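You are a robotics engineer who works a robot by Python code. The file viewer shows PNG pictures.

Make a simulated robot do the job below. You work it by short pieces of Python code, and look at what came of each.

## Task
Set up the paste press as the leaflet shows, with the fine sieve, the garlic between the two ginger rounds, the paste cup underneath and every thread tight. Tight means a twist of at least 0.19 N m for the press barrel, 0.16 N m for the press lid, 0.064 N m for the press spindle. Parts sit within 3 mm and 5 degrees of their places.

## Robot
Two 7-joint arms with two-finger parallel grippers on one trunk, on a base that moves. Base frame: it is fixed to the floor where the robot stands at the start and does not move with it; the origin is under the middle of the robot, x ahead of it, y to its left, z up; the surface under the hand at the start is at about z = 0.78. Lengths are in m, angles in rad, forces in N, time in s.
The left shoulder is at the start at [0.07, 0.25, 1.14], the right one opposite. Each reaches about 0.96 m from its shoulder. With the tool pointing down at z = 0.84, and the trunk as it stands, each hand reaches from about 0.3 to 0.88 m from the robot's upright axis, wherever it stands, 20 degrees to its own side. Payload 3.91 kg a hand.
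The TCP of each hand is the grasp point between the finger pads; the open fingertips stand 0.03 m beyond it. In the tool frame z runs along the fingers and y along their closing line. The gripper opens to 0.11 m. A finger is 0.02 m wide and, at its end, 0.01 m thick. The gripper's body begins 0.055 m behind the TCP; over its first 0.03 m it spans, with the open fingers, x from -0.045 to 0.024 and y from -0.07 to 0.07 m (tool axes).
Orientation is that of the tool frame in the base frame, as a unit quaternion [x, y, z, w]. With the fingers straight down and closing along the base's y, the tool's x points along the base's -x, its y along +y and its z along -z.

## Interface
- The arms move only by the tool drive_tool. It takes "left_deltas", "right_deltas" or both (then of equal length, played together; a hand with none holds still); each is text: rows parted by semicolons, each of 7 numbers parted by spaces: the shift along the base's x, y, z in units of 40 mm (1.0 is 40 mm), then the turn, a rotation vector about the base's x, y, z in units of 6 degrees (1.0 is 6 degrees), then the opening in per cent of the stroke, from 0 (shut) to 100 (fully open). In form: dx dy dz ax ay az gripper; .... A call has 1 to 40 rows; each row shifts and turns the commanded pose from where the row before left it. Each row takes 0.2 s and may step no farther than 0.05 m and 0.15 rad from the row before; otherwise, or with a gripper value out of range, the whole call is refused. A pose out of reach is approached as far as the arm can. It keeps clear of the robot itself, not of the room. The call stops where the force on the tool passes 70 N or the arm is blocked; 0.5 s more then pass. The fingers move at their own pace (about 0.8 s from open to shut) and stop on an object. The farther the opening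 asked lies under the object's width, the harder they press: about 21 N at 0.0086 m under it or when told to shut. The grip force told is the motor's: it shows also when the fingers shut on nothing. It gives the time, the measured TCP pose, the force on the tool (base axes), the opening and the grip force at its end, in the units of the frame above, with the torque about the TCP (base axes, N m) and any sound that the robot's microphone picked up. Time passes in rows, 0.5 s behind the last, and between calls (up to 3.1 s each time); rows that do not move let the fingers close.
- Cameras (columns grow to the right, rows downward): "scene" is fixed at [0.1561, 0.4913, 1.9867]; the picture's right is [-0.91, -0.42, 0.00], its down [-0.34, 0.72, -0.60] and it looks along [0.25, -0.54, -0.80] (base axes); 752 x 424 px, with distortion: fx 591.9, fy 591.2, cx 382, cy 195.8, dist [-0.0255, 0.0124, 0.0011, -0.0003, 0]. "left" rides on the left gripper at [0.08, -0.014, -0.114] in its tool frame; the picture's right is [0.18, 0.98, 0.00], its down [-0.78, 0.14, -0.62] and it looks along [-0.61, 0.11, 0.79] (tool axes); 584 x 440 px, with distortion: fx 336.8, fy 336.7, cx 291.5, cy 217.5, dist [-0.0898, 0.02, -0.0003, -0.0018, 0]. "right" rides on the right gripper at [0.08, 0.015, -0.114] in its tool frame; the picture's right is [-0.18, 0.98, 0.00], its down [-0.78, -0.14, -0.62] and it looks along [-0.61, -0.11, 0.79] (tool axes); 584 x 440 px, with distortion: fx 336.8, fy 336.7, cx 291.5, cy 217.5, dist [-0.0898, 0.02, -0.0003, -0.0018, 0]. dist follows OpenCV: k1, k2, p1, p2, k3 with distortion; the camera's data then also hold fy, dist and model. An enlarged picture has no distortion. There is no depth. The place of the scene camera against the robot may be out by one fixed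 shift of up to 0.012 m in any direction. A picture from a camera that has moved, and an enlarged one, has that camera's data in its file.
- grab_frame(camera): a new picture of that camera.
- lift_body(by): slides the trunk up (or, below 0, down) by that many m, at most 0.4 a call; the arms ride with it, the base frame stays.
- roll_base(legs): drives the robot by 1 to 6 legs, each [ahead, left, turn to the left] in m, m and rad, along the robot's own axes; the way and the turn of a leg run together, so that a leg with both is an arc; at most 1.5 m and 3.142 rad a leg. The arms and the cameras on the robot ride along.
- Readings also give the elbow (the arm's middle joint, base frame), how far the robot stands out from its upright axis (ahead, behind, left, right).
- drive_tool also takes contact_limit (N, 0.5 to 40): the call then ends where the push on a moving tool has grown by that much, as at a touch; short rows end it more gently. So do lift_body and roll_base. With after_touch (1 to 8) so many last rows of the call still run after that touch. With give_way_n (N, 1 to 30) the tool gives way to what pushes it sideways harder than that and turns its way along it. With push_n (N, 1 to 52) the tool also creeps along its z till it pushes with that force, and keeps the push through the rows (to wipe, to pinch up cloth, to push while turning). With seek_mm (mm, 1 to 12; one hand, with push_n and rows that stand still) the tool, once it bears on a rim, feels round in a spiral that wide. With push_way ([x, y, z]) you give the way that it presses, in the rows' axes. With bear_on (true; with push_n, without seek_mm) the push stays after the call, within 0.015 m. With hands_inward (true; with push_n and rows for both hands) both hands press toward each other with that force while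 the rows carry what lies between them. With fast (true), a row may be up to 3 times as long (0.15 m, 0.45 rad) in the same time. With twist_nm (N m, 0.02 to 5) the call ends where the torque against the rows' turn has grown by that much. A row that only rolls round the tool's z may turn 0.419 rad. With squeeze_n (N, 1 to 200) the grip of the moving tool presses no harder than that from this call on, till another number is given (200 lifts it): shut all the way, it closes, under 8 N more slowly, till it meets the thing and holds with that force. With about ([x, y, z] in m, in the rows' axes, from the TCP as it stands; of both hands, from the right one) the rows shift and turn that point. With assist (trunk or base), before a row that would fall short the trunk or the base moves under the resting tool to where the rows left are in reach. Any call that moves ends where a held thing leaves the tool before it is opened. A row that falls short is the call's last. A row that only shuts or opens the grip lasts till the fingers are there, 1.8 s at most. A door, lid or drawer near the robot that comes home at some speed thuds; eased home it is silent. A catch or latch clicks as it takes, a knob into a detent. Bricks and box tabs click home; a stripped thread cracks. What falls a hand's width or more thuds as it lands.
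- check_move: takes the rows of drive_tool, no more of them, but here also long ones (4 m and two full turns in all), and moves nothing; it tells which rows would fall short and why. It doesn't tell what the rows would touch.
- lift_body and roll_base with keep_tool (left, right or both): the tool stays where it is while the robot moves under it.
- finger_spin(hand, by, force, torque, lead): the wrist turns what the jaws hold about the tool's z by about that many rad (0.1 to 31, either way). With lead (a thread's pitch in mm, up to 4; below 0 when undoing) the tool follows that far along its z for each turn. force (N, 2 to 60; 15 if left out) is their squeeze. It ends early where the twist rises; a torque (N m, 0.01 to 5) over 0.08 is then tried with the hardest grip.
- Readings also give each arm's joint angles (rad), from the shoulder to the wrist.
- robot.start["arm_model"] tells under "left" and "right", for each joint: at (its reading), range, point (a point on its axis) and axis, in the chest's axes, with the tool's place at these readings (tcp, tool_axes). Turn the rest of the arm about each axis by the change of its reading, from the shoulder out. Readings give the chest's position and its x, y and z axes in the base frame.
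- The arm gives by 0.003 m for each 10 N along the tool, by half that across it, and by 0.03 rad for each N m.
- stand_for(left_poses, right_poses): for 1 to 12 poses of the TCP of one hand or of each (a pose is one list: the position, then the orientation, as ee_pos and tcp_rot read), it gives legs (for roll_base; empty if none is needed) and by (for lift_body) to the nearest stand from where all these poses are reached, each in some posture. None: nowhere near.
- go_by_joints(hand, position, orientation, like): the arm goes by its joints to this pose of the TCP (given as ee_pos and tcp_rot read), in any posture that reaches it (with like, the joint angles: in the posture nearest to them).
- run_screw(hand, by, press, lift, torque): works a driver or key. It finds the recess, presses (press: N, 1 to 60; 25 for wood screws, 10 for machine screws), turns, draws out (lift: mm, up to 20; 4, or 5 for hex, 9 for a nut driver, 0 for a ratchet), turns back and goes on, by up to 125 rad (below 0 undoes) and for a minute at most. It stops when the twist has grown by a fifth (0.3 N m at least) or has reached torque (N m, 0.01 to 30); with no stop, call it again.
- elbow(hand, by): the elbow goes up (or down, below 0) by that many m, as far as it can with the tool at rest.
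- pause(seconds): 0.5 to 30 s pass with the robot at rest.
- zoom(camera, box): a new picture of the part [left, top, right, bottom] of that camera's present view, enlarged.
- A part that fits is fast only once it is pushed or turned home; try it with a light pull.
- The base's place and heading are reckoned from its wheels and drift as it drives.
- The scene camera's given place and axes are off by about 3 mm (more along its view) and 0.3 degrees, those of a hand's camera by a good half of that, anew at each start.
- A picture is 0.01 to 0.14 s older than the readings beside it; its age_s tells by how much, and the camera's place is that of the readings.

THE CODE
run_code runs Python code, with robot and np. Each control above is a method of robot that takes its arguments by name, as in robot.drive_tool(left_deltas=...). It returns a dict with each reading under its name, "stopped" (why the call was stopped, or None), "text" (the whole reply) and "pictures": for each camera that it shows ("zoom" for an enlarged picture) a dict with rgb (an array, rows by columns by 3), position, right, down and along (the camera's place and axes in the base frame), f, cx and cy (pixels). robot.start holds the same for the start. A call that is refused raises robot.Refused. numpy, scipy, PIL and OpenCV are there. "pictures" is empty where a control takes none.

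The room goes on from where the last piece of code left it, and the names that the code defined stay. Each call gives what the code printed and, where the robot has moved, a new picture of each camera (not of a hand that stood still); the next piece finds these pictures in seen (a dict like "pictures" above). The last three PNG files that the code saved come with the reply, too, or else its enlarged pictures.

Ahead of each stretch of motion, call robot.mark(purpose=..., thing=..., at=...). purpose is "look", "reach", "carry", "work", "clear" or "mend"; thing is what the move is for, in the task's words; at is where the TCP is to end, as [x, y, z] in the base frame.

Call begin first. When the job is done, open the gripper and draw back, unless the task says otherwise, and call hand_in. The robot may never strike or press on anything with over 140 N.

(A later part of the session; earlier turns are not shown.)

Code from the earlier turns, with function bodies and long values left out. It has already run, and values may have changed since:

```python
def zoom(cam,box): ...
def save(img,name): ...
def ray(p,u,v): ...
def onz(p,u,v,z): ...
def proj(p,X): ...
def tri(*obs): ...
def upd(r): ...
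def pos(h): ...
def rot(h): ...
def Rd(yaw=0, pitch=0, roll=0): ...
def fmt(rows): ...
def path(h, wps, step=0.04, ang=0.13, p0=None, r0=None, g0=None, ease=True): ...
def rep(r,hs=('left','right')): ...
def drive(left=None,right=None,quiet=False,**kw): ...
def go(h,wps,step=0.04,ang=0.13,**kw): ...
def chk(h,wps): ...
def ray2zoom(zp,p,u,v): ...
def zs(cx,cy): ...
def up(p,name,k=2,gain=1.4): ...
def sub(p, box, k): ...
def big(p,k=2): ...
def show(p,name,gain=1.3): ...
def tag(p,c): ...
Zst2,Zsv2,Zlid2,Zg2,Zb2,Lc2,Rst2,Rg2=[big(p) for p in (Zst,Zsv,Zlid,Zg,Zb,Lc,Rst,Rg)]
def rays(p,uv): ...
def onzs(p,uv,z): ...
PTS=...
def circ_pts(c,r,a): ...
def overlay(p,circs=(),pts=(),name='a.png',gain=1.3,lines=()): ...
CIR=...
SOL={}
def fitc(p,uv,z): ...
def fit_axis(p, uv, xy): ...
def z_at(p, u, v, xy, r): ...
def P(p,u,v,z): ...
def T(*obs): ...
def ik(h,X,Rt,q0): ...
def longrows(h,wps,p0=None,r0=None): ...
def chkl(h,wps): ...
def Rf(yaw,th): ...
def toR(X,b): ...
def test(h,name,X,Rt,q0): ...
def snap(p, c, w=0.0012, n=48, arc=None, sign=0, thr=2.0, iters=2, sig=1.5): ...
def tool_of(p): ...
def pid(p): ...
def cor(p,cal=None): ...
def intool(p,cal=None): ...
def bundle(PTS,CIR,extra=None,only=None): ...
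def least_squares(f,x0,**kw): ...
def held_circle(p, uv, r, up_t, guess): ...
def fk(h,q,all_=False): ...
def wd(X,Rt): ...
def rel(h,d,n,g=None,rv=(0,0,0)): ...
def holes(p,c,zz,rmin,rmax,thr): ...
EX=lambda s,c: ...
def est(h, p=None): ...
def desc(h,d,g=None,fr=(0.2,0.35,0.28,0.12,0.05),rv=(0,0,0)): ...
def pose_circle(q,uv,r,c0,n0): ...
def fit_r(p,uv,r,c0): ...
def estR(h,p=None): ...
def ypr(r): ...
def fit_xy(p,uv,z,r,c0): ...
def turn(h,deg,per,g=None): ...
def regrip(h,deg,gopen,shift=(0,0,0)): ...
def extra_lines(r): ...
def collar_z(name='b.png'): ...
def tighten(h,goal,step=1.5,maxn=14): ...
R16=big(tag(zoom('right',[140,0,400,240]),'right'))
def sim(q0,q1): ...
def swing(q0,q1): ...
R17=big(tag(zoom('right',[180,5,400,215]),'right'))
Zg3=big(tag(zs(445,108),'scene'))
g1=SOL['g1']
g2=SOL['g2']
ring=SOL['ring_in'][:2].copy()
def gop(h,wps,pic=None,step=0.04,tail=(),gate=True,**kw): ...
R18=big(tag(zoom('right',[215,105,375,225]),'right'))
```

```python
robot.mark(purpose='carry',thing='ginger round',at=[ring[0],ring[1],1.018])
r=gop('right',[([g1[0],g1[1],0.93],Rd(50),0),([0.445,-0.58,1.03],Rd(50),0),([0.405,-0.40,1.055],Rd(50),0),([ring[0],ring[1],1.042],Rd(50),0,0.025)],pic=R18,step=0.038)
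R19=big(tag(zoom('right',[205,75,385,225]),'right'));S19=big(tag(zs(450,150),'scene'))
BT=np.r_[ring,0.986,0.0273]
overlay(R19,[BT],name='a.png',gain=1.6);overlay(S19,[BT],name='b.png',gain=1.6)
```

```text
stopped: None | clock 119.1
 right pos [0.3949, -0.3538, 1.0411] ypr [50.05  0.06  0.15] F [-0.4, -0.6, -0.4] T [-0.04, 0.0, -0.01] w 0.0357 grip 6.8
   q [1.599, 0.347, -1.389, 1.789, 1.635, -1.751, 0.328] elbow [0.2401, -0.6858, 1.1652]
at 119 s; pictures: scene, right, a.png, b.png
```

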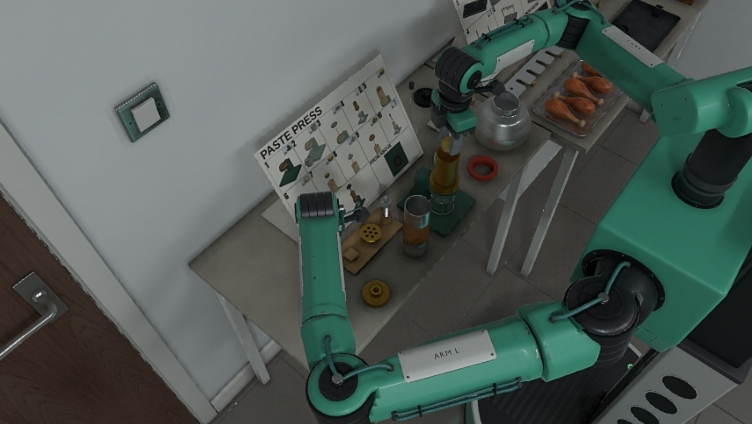

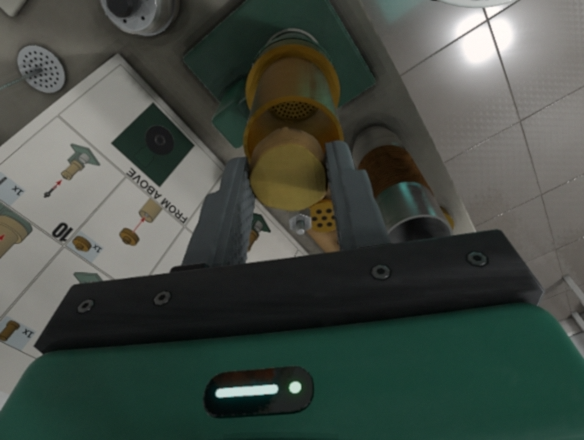

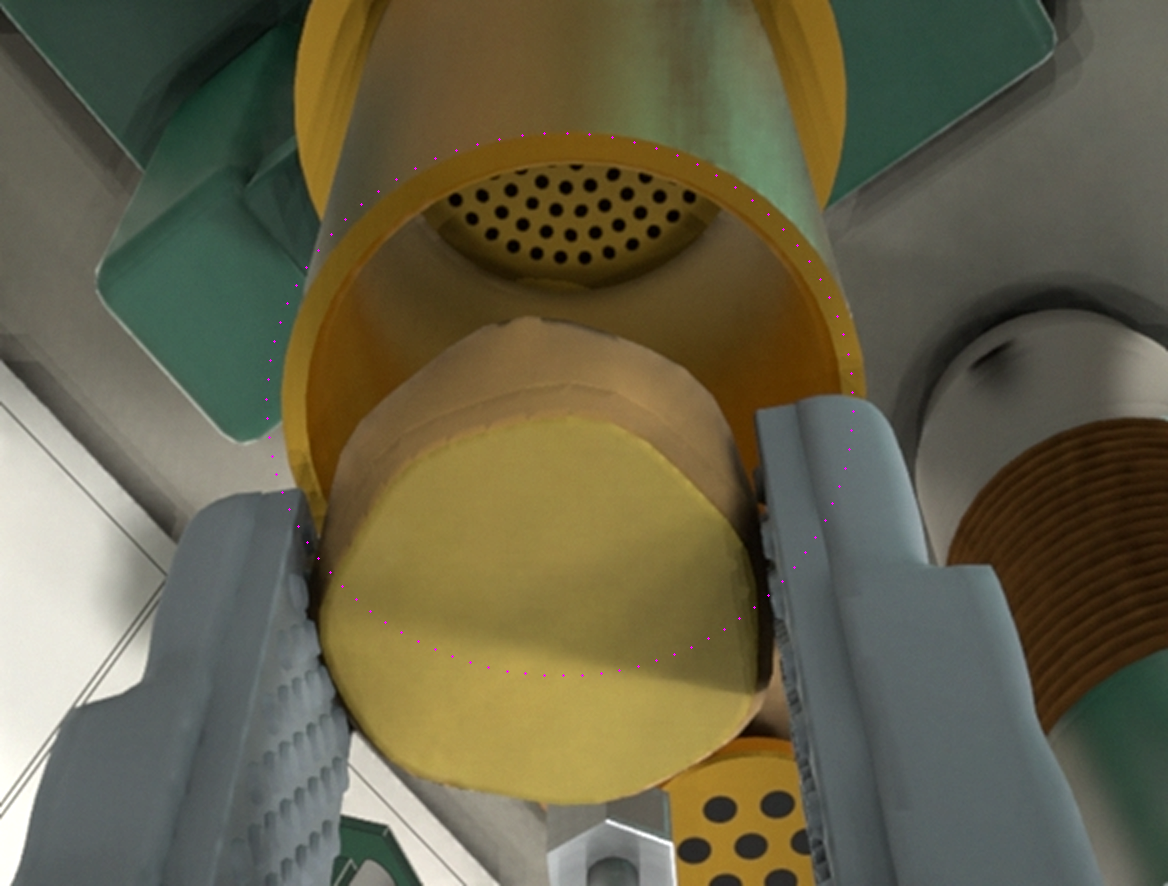

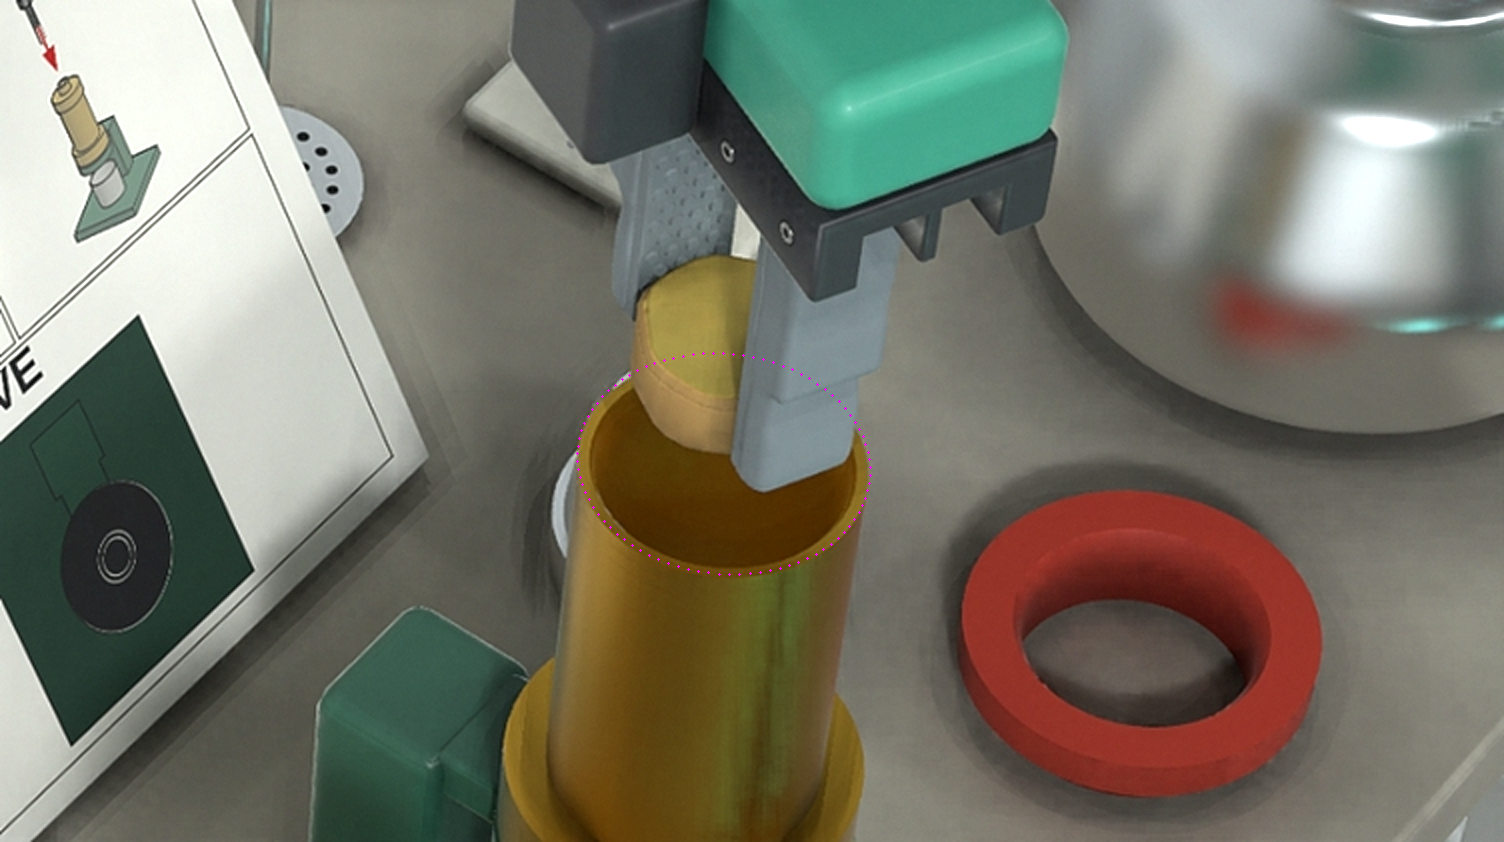

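```python
uv,c=snap(R19,fitc(R19,[(282,400),(570,131),(865,385),(400,180),(750,180)],0.986),w=0.0006,arc=(150,310));bR=fit_r(R19,uv,0.0273,c[:3])[0];print(c,bR)
tp=tool_of(R19)[0];print(tp)
gpts=[(322,620),(400,465),(490,428),(590,418),(690,470),(752,560),(755,700),(680,770),(570,805),(410,778),(345,710)]
gc=fitc(R19,gpts,tp[2]-0.018);print(gc)
d=np.r_[c[:2]-gc[:2],0.986+0.0325-tp[2]];print(d)
r=drive(right=desc('right',d,fr=(0.45,0.35,0.2))+[[0]*6+[0]])
R20=big(tag(zoom('right',[205,85,385,235]),'right'));show(R20,'a.png',1.6)
```

```text
[ 0.3924 -0.3522  0.986   0.0272] [ 0.3926 -0.3519  0.9853]
[ 0.3934 -0.3542  1.0406]
[ 0.3937 -0.3543  1.0226  0.0177]
[-0.0013  0.0021 -0.0221]
stopped: None | clock 120.4
 right pos [0.3919, -0.3526, 1.0195] ypr [50.05  0.    0.  ] F [-0.4, -0.1, 0.1] T [0.05, -0.01, 0.0] w 0.0357 grip 7.3
   q [1.581, 0.349, -1.4, 1.801, 1.616, -1.738, 0.337] elbow [0.24, -0.6868, 1.1501]
at 120 s; pictures: scene, right, a.png
```

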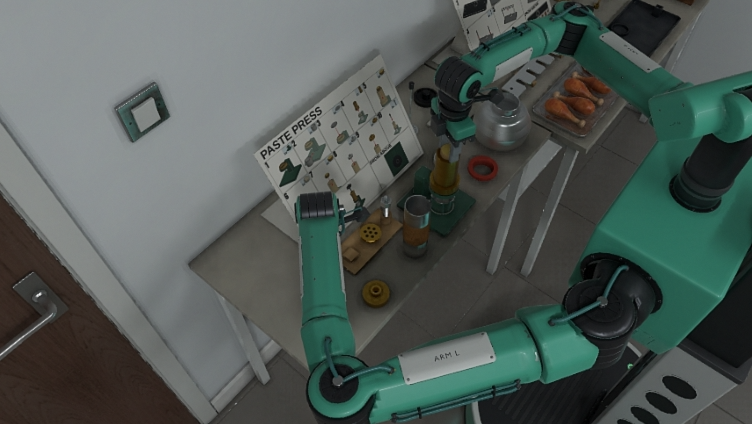

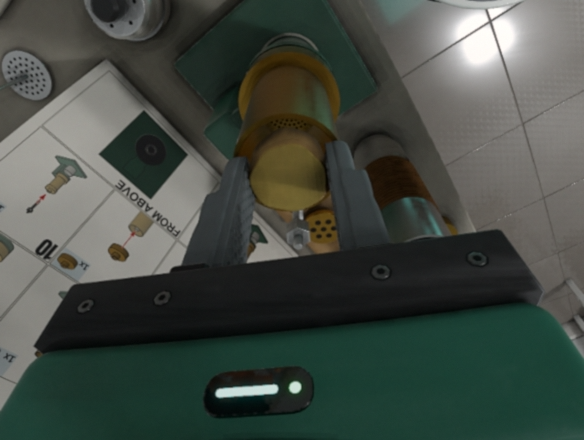

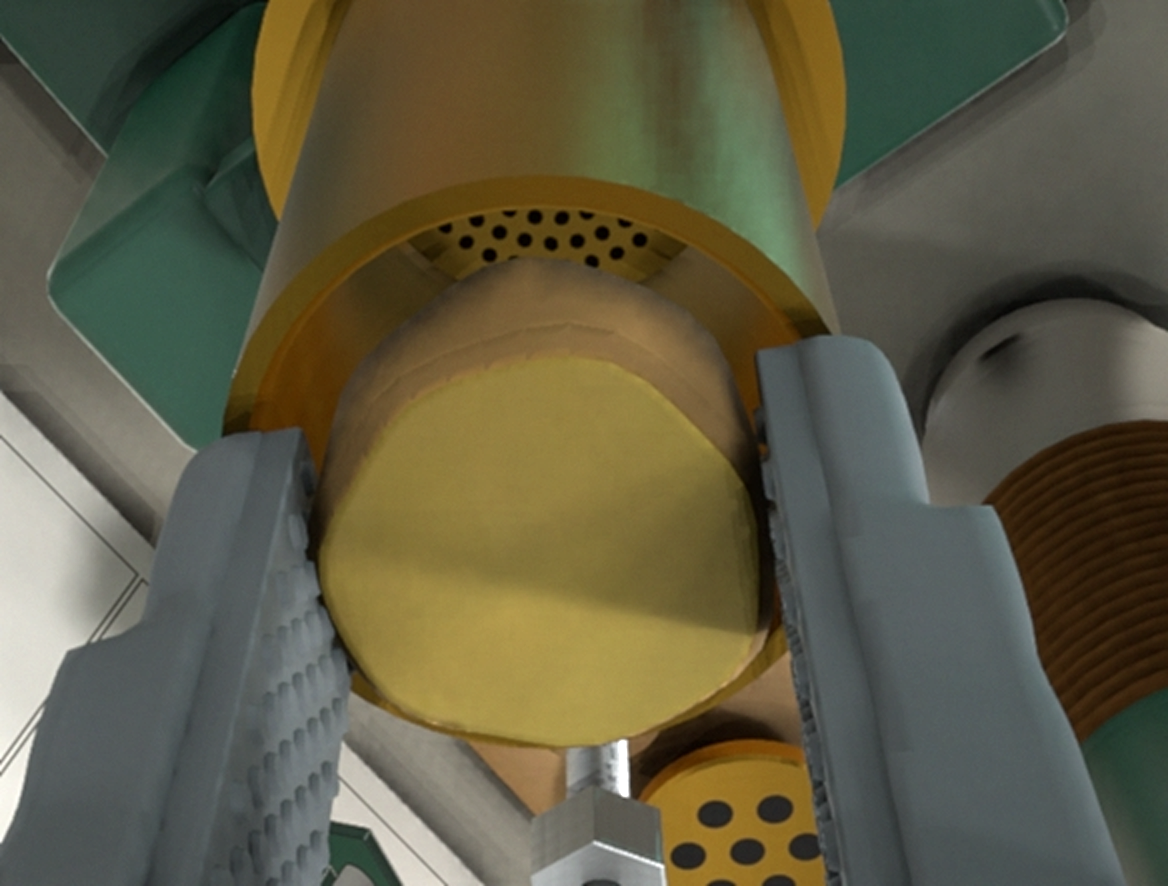

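```python
robot.mark(purpose='clear',thing='ginger round',at=[ring[0],ring[1],1.05])
r=drive(right=[[0]*6+[50]]+desc('right',[0,0,0.03],52,fr=(0.4,0.6)));extra_lines(r)
R21=big(tag(zoom('right',[225,65,355,185]),'right'));show(R21,'a.png',1.8)
```

```text
stopped: None | clock 121.7
 right pos [0.3938, -0.3519, 1.0501] ypr [50.05  0.21  0.1 ] F [0.8, 0.1, -0.1] T [0.0, 0.03, 0.01] w 0.0578 grip 0.0
   q [1.644, 0.344, -1.4, 1.78, 1.679, -1.749, 0.332] elbow [0.2383, -0.6825, 1.1733]
 heard: thud
["right joints allow a turn about the tool's z of: [2.618, -3.316]", 'heard: thud']
at 122 s; pictures: scene, right, a.png
```

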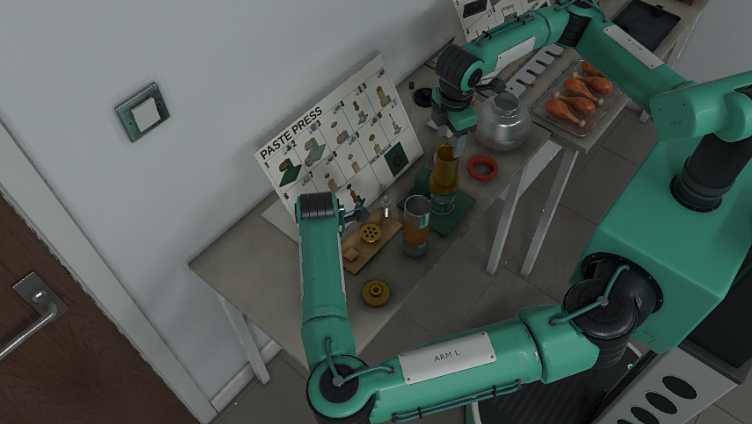

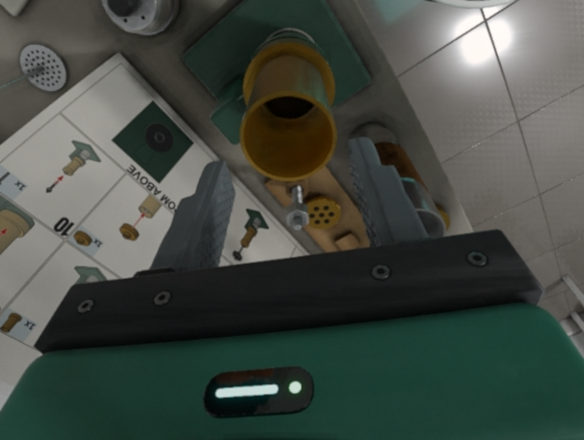

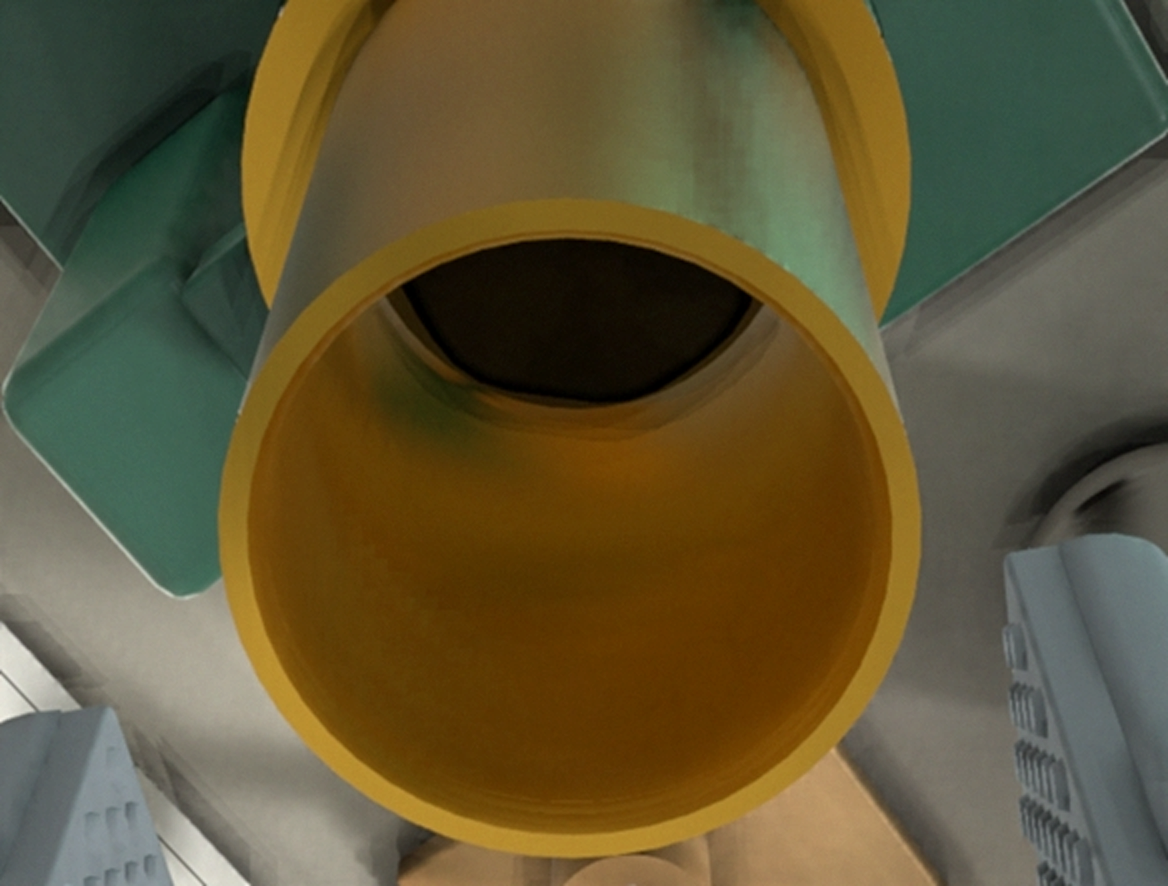

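```python
def mouth(p,arc=None):
    uv,c=snap(p,np.r_[0.3924,-0.3522,0.986,0.0273],w=0.003,arc=arc,iters=1)
    return c
m=[(218,525),(570,198),(921,525),(575,858)];c=fitc(R21,m,0.986);print(c)
G1=onzs(cor(R19),gpts,gc[2])[:,:2]-gc[:2]
q=dict(R21);q['rgb']=(255*(R21['rgb']/255.)**0.5*1.3).clip(0,255).astype(np.uint8)
overlay(q,[np.r_[c[:2],0.895,0.025]],lines=[np.c_[G1+c[:2],np.full(len(G1),0.912)]],name='a.png',gain=1.0)
print(onzs(cor(R21),[(405,290),(460,368),(520,392),(610,403),(660,385),(750,300)],0.912)[:,:2]-c[:2])
```

```text
[ 0.3938 -0.3522  0.986   0.0273]
[[ 0.0145 -0.0107]
 [ 0.0173 -0.0014]
 [ 0.0153  0.0051]
 [ 0.0101  0.0132]
 [ 0.0053  0.016 ]
 [-0.0075  0.0173]]
at 122 s; pictures: a.png
```

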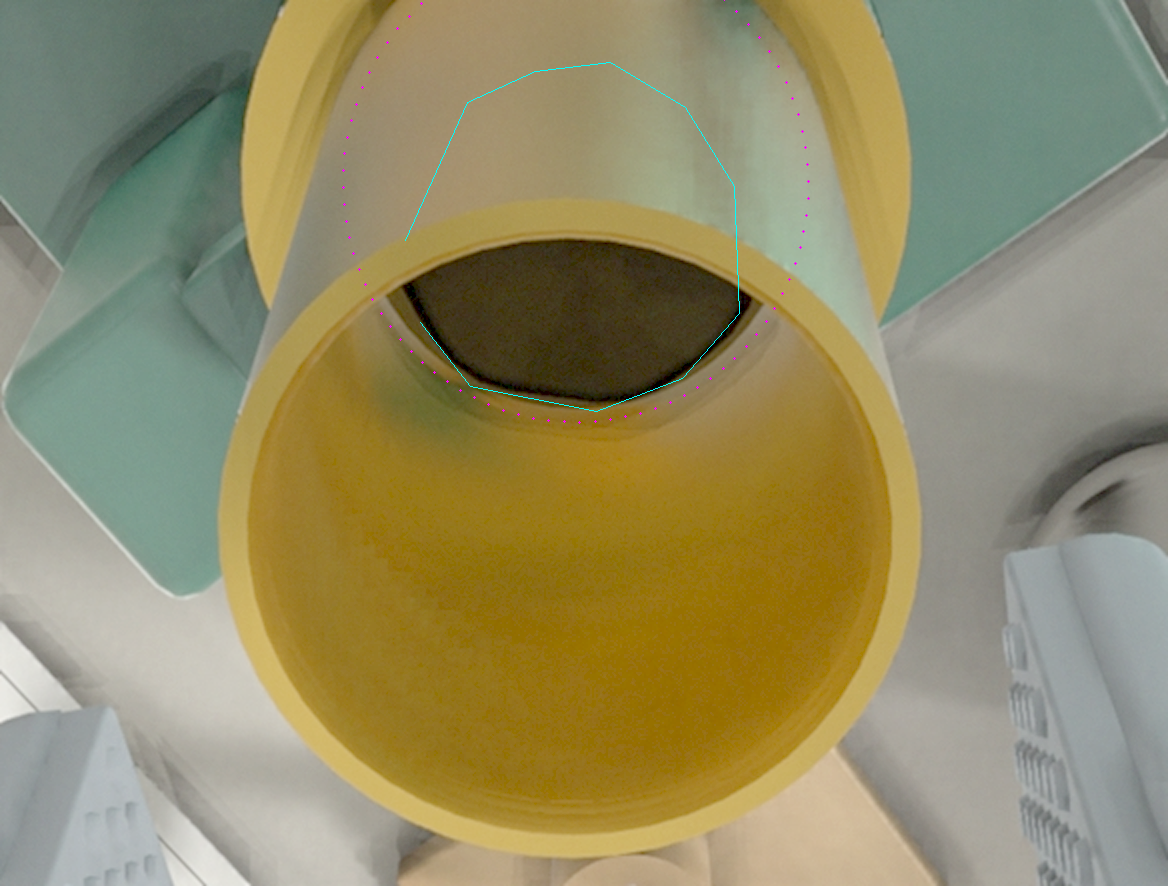

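```python
ga=np.array([0.4792,-0.6178])
robot.mark(purpose='reach',thing='garlic',at=[ga[0],ga[1],0.826])
r=gop('right',[([0.43,-0.50,1.04],Rd(50),54),([ga[0]-0.003,ga[1]+0.004,0.97],Rd(50),54),([ga[0],ga[1],0.875],Rd(50),54)],pic=R21)
R22=big(tag(zoom('right',[215,65,375,185]),'right'));overlay(R22,[np.r_[ga,0.801,0.0215]],pts=[SOL['garlic']],name='a.png',gain=1.6)
```

```text
stopped: None | clock 124.4
 right pos [0.4779, -0.62, 0.8757] ypr [49.8  0.   0. ] F [0.4, 0.6, -0.1] T [-0.03, -0.02, -0.01] w 0.0601 grip 0.0
   q [1.389, 0.693, -1.492, 1.473, 1.433, -1.515, -0.34] elbow [0.1436, -0.7888, 1.0909]
at 124 s; pictures: scene, right, a.png
```

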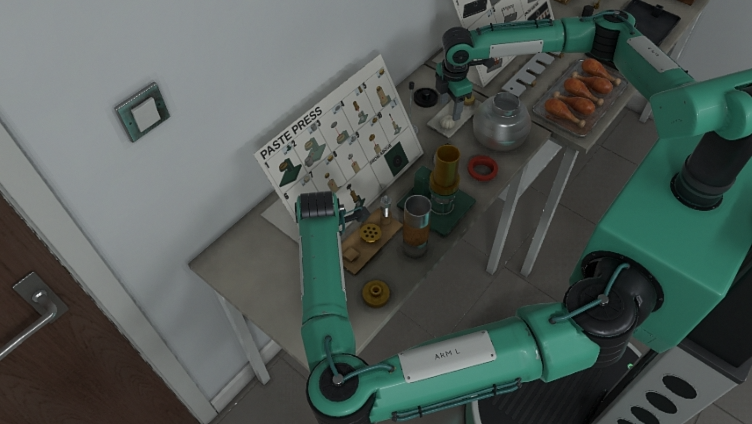

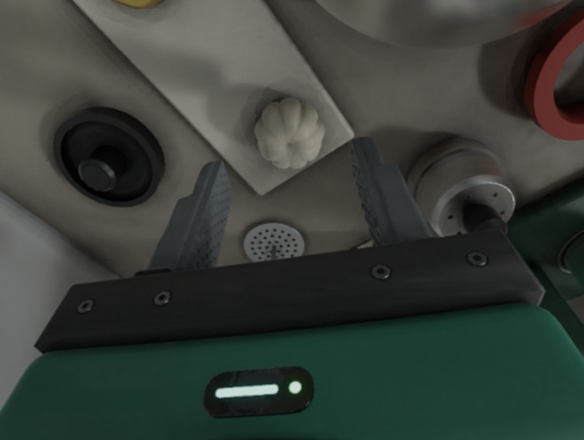

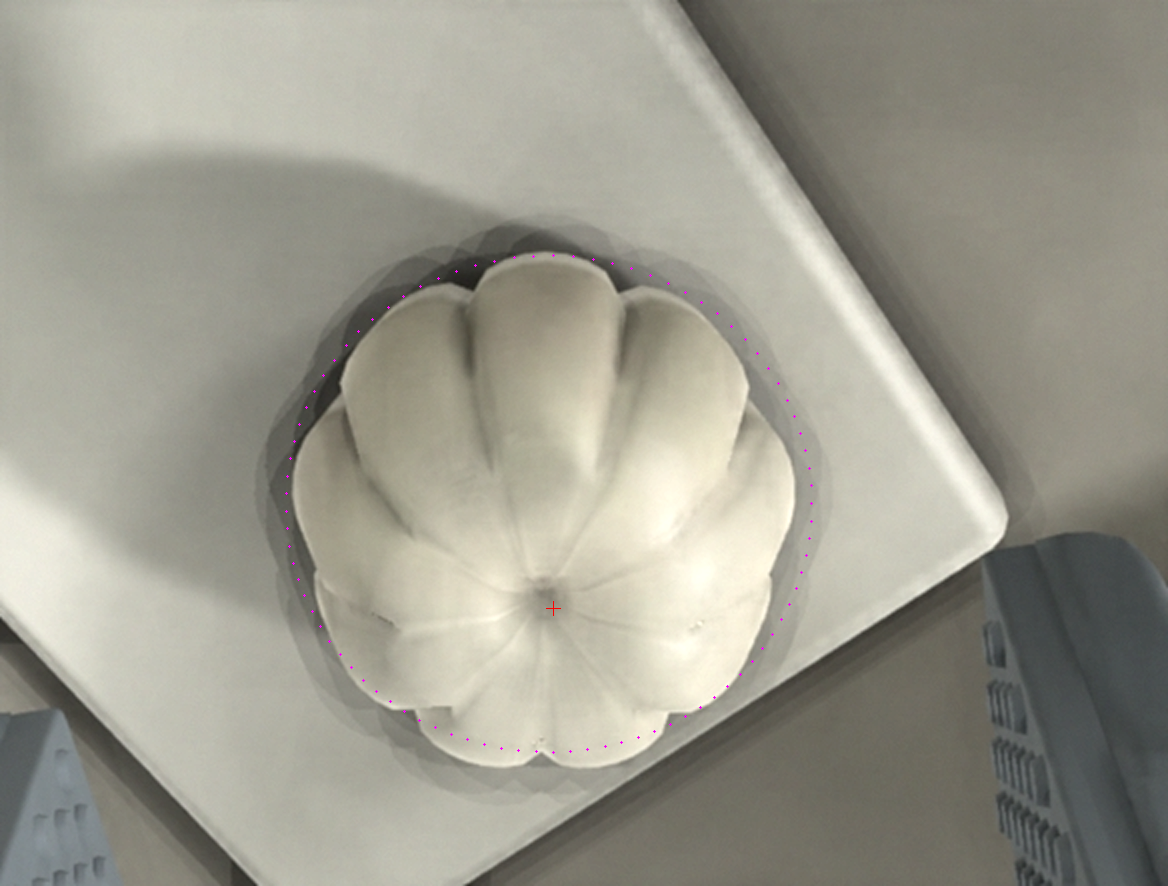

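```python
gac=P(R22,544,514,0.801);tp=tool_of(R22)[0];d=np.r_[gac[:2],0.8255]-tp;print(gac,tp,d)
r=drive(right=desc('right',d,51)+[[0]*6+[51],[0]*6+[0]],squeeze_n=8)
R23=big(tag(zoom('right',[205,85,385,235]),'right'));show(R23,'a.png',1.6)
if 0.034<r['right_gripper_width']<0.047:
    robot.mark(purpose='carry',thing='garlic',at=[ring[0],ring[1],1.018])
    bR=np.array([0.3930,-0.3522])
    r=gop('right',[([ga[0]-0.002,ga[1]+0.002,0.94],Rd(50),0),([0.445,-0.53,1.035],Rd(50),0),([0.405,-0.39,1.058],Rd(50),0),([bR[0],bR[1],1.042],Rd(50),0,0.025)],pic=R23,step=0.038)
    R24=big(tag(zoom('right',[205,85,385,235]),'right'));S24=big(tag(zs(450,150),'scene'))
    overlay(R24,[np.r_[bR,0.986,0.0273]],name='b.png',gain=1.6);overlay(S24,[BT],name='c.png',gain=1.6)
```

```text
[ 0.479  -0.6184  0.801 ] [ 0.4779 -0.6196  0.8737] [ 0.0011  0.0012 -0.0482]
stopped: None | clock 127.2
 right pos [0.4794, -0.6182, 0.8277] ypr [49.9  -0.15  0.06] F [0.3, 0.2, 0.6] T [-0.01, 0.0, 0.01] w 0.0396 grip 7.8
   q [1.319, 0.674, -1.504, 1.435, 1.388, -1.45, -0.353] elbow [0.1461, -0.7824, 1.0676]
stopped: None | clock 130.3
 right pos [0.3926, -0.35, 1.0415] ypr [49.95  0.04 -0.36] F [0.2, -0.2, 0.1] T [-0.01, 0.0, 0.03] w 0.0396 grip 8.0
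   q [1.665, 0.346, -1.44, 1.787, 1.684, -1.712, 0.339] elbow [0.2377, -0.6855, 1.1807]
at 130 s; pictures: scene, right, a.png, b.png, c.png
```

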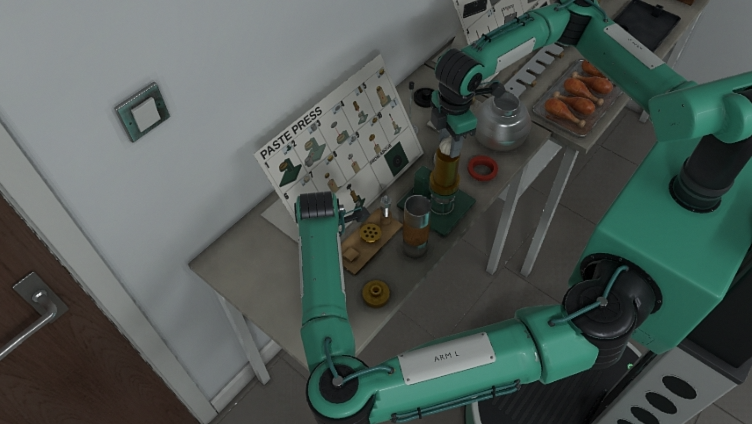

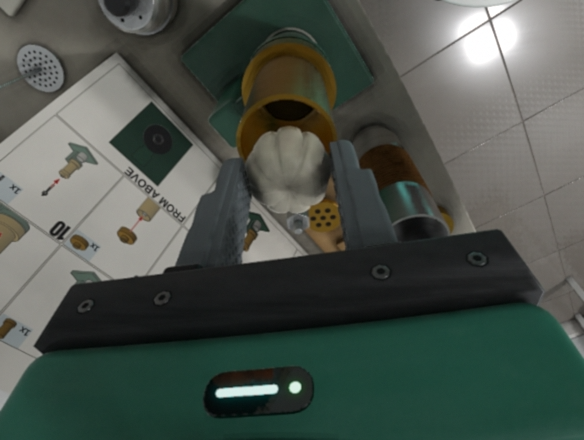

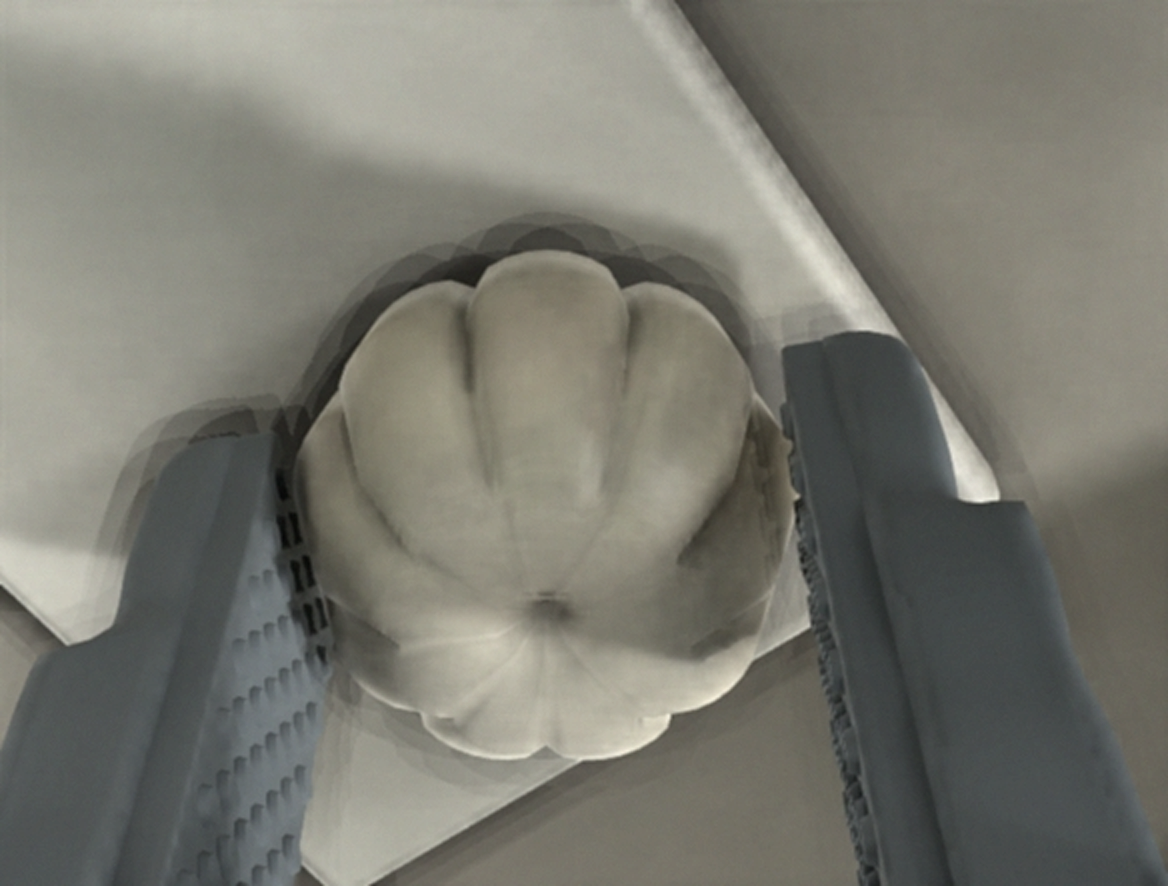

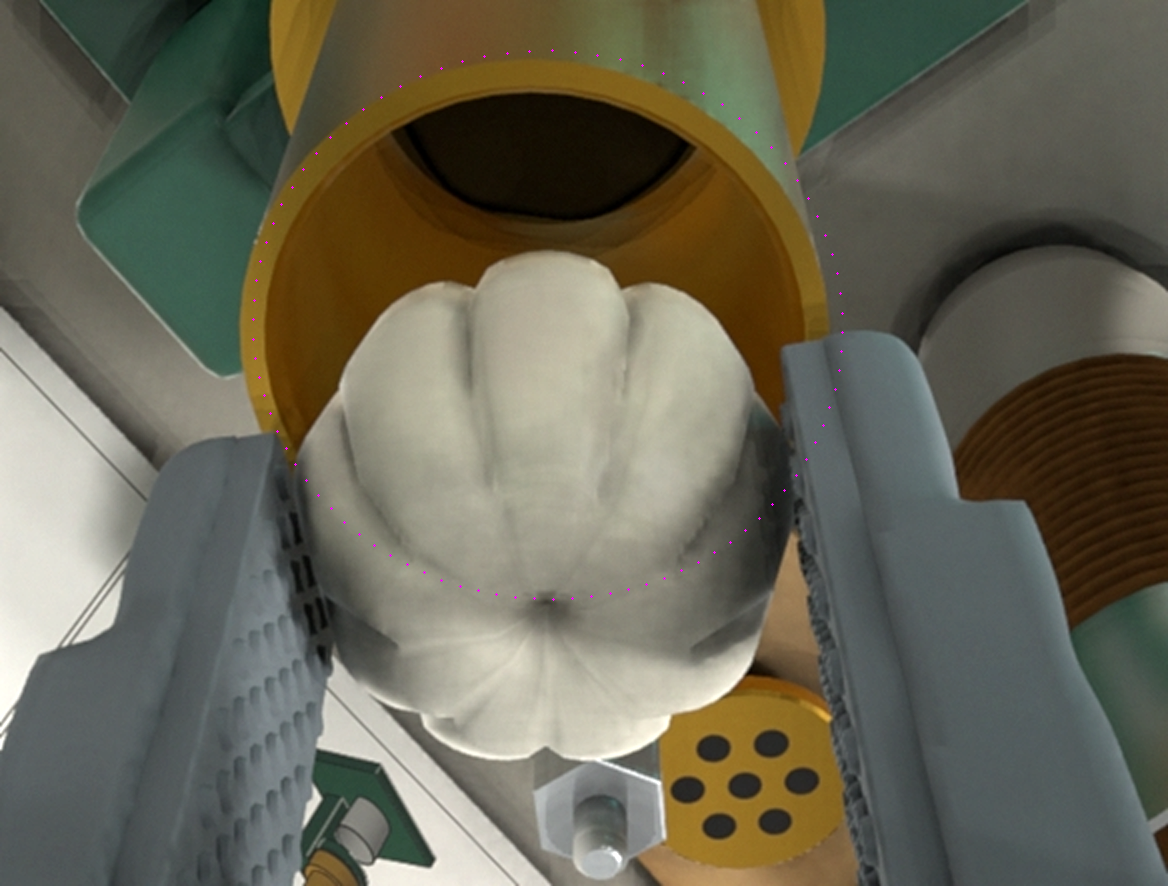

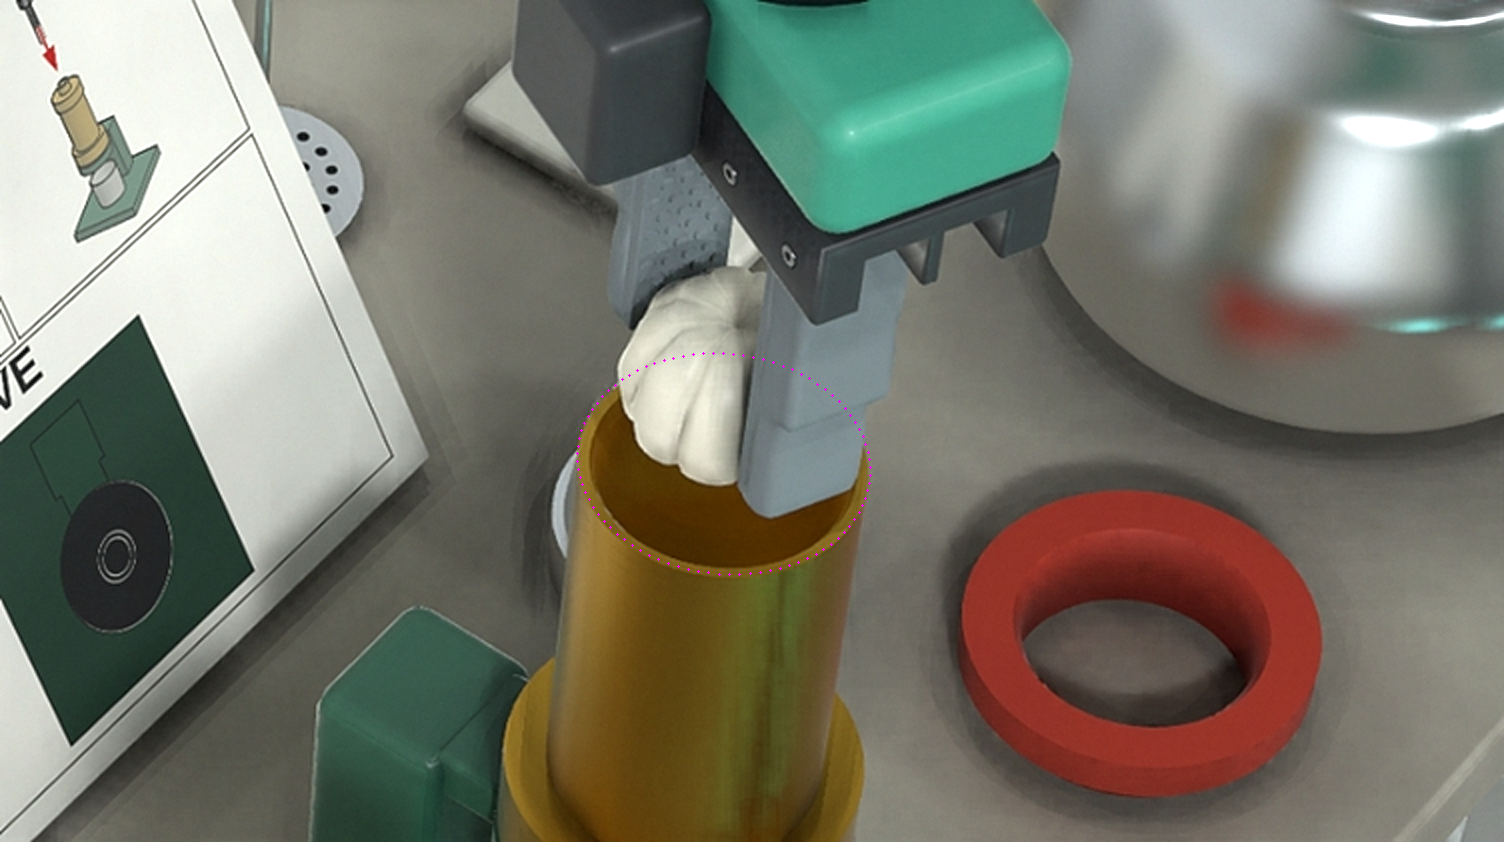

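```python
uv,c=snap(R24,fitc(R24,[(240,325),(535,58),(829,320),(360,110),(720,110)],0.986),w=0.0006,arc=(150,310));print(c,fit_r(R24,uv,0.0273,c[:3]))
tp=tool_of(R24)[0];gc=P(R24,546,497,tp[2]-0.0255);print(tp,gc)
d=np.r_[c[:2]-gc[:2],0.986+0.0322-tp[2]];print(d)
assert np.abs(d[:2]).max()<0.005
r=drive(right=desc('right',d,fr=(0.45,0.35,0.2))+[[0]*6+[0]])
R25=big(tag(zoom('right',[205,85,385,235]),'right'));show(R25,'a.png',1.6)
if r['stopped'] is None and abs(r['right_wrist_force'][2])<3:
    robot.mark(purpose='clear',thing='garlic',at=[ring[0],ring[1],1.05])
    r=drive(right=[[0]*6+[53]]+desc('right',[0,0,0.03],50,fr=(0.4,0.6)));extra_lines(r)
    R26=big(tag(zoom('right',[225,65,355,185]),'right'))
    def gam(p,g=0.5):
        q=dict(p);q['rgb']=(255*(p['rgb']/255.)**g*1.3).clip(0,255).astype(np.uint8);return q
    show(gam(R26),'b.png',1.0)
```

```text
[ 0.3945 -0.3527  0.986   0.0274] (array([ 0.3943, -0.3528,  0.9863]), np.float64(0.00017))
[ 0.3932 -0.3512  1.0412] [ 0.3918 -0.3527  1.0157]
[ 0.0026  0.     -0.023 ]
stopped: None | clock 131.2
 right pos [0.3961, -0.3503, 1.0185] ypr [49.95  0.04 -0.36] F [-0.5, -0.2, 0.3] T [0.03, 0.01, 0.03] w 0.0396 grip 7.8
   q [1.632, 0.347, -1.461, 1.791, 1.648, -1.688, 0.333] elbow [0.2392, -0.6861, 1.1647]
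stopped: None | clock 132.6
 right pos [0.3951, -0.3495, 1.0471] ypr [50.05  0.1  -0.21] F [-0.4, 0.3, -0.9] T [-0.03, 0.0, 0.02] w 0.0548 grip 0.0
   q [1.669, 0.34, -1.426, 1.773, 1.689, -1.728, 0.33] elbow [0.2399, -0.6818, 1.1803]
["right joints allow a turn about the tool's z of: [2.618, -3.316]"]
at 133 s; pictures: scene, right, a.png, b.png
```

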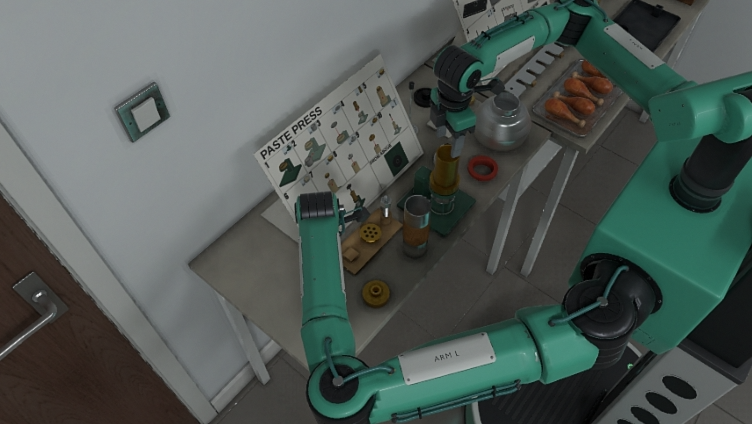

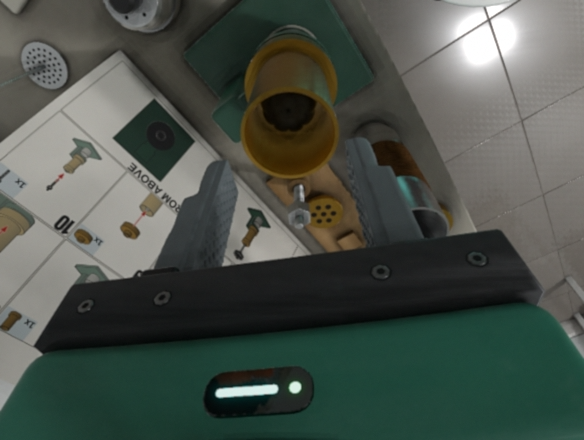

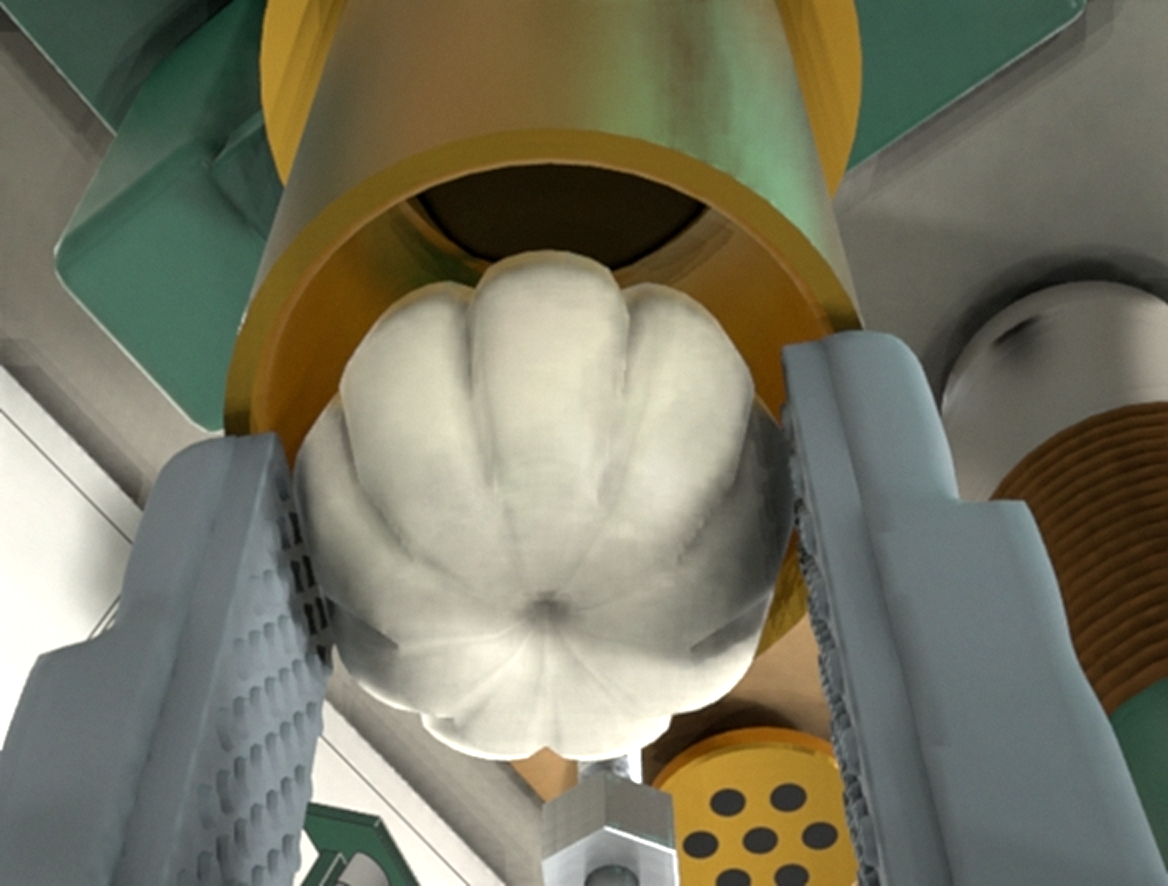

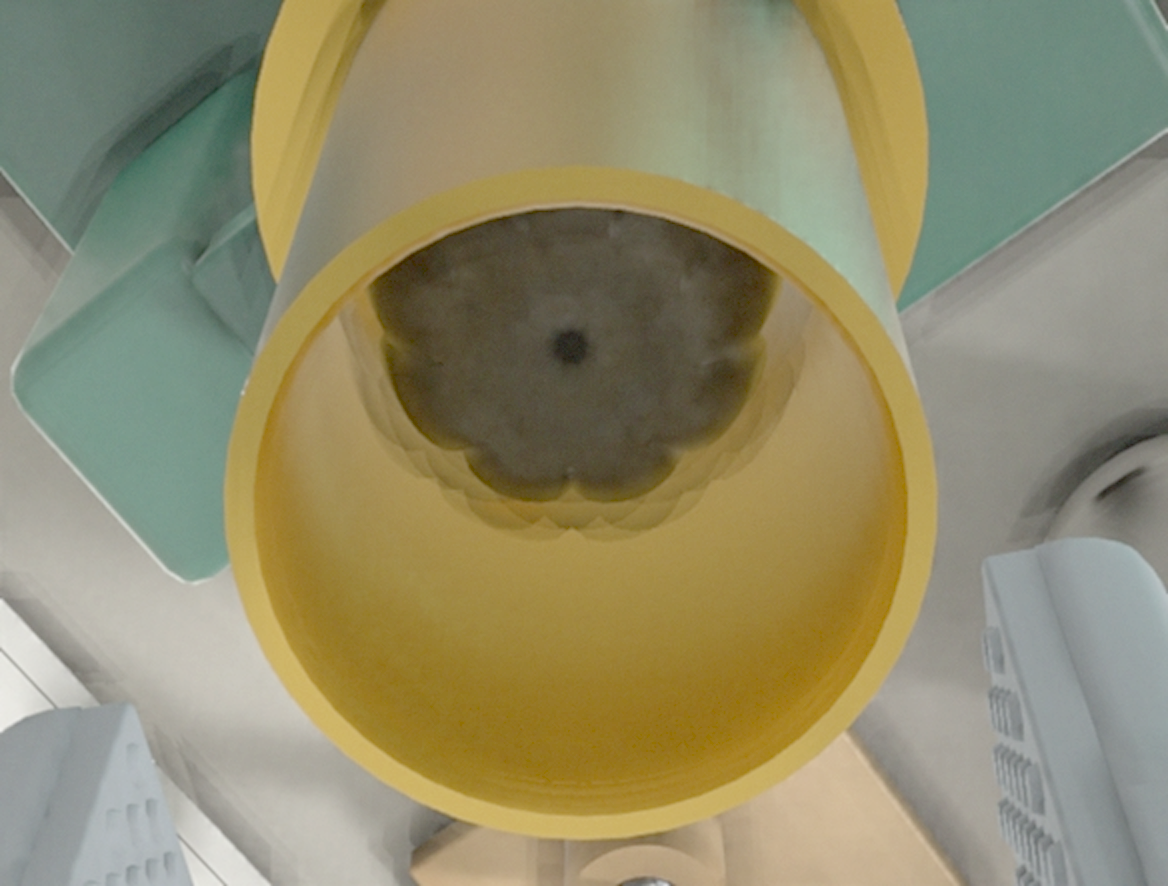

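```python
c=fitc(R26,[(225,495),(578,166),(937,495),(585,840)],0.986);print(c)
for z in (0.941,0.943,0.945): print(z,P(R26,570,347,z)[:2]-c[:2])
robot.mark(purpose='reach',thing='second ginger round',at=[g2[0],g2[1],0.8205])
r=gop('right',[([0.42,-0.52,1.045],Rd(50),48),([g2[0]-0.002,g2[1]+0.006,0.985],Rd(50),48),([g2[0],g2[1],0.865],Rd(50),48)],pic=R26)
R27=big(tag(zoom('right',[215,65,375,185]),'right'));overlay(R27,[np.r_[g2,0.0175]],name='a.png',gain=1.6)
```

```text
[ 0.3936 -0.3523  0.986   0.0274]
0.941 [ 0.0023 -0.0001]
0.943 [ 0.0017 -0.0005]
0.945 [ 0.0011 -0.0009]
stopped: None | clock 136.5
 right pos [0.4623, -0.7322, 0.8661] ypr [49.8  -0.36 -0.04] F [0.2, -0.1, 0.0] T [0.04, 0.03, 0.01] w 0.0537 grip 0.1
   q [1.405, 0.838, -1.522, 1.384, 1.477, -1.468, -0.571] elbow [0.0972, -0.8227, 1.0962]
at 137 s; pictures: scene, right, a.png
```

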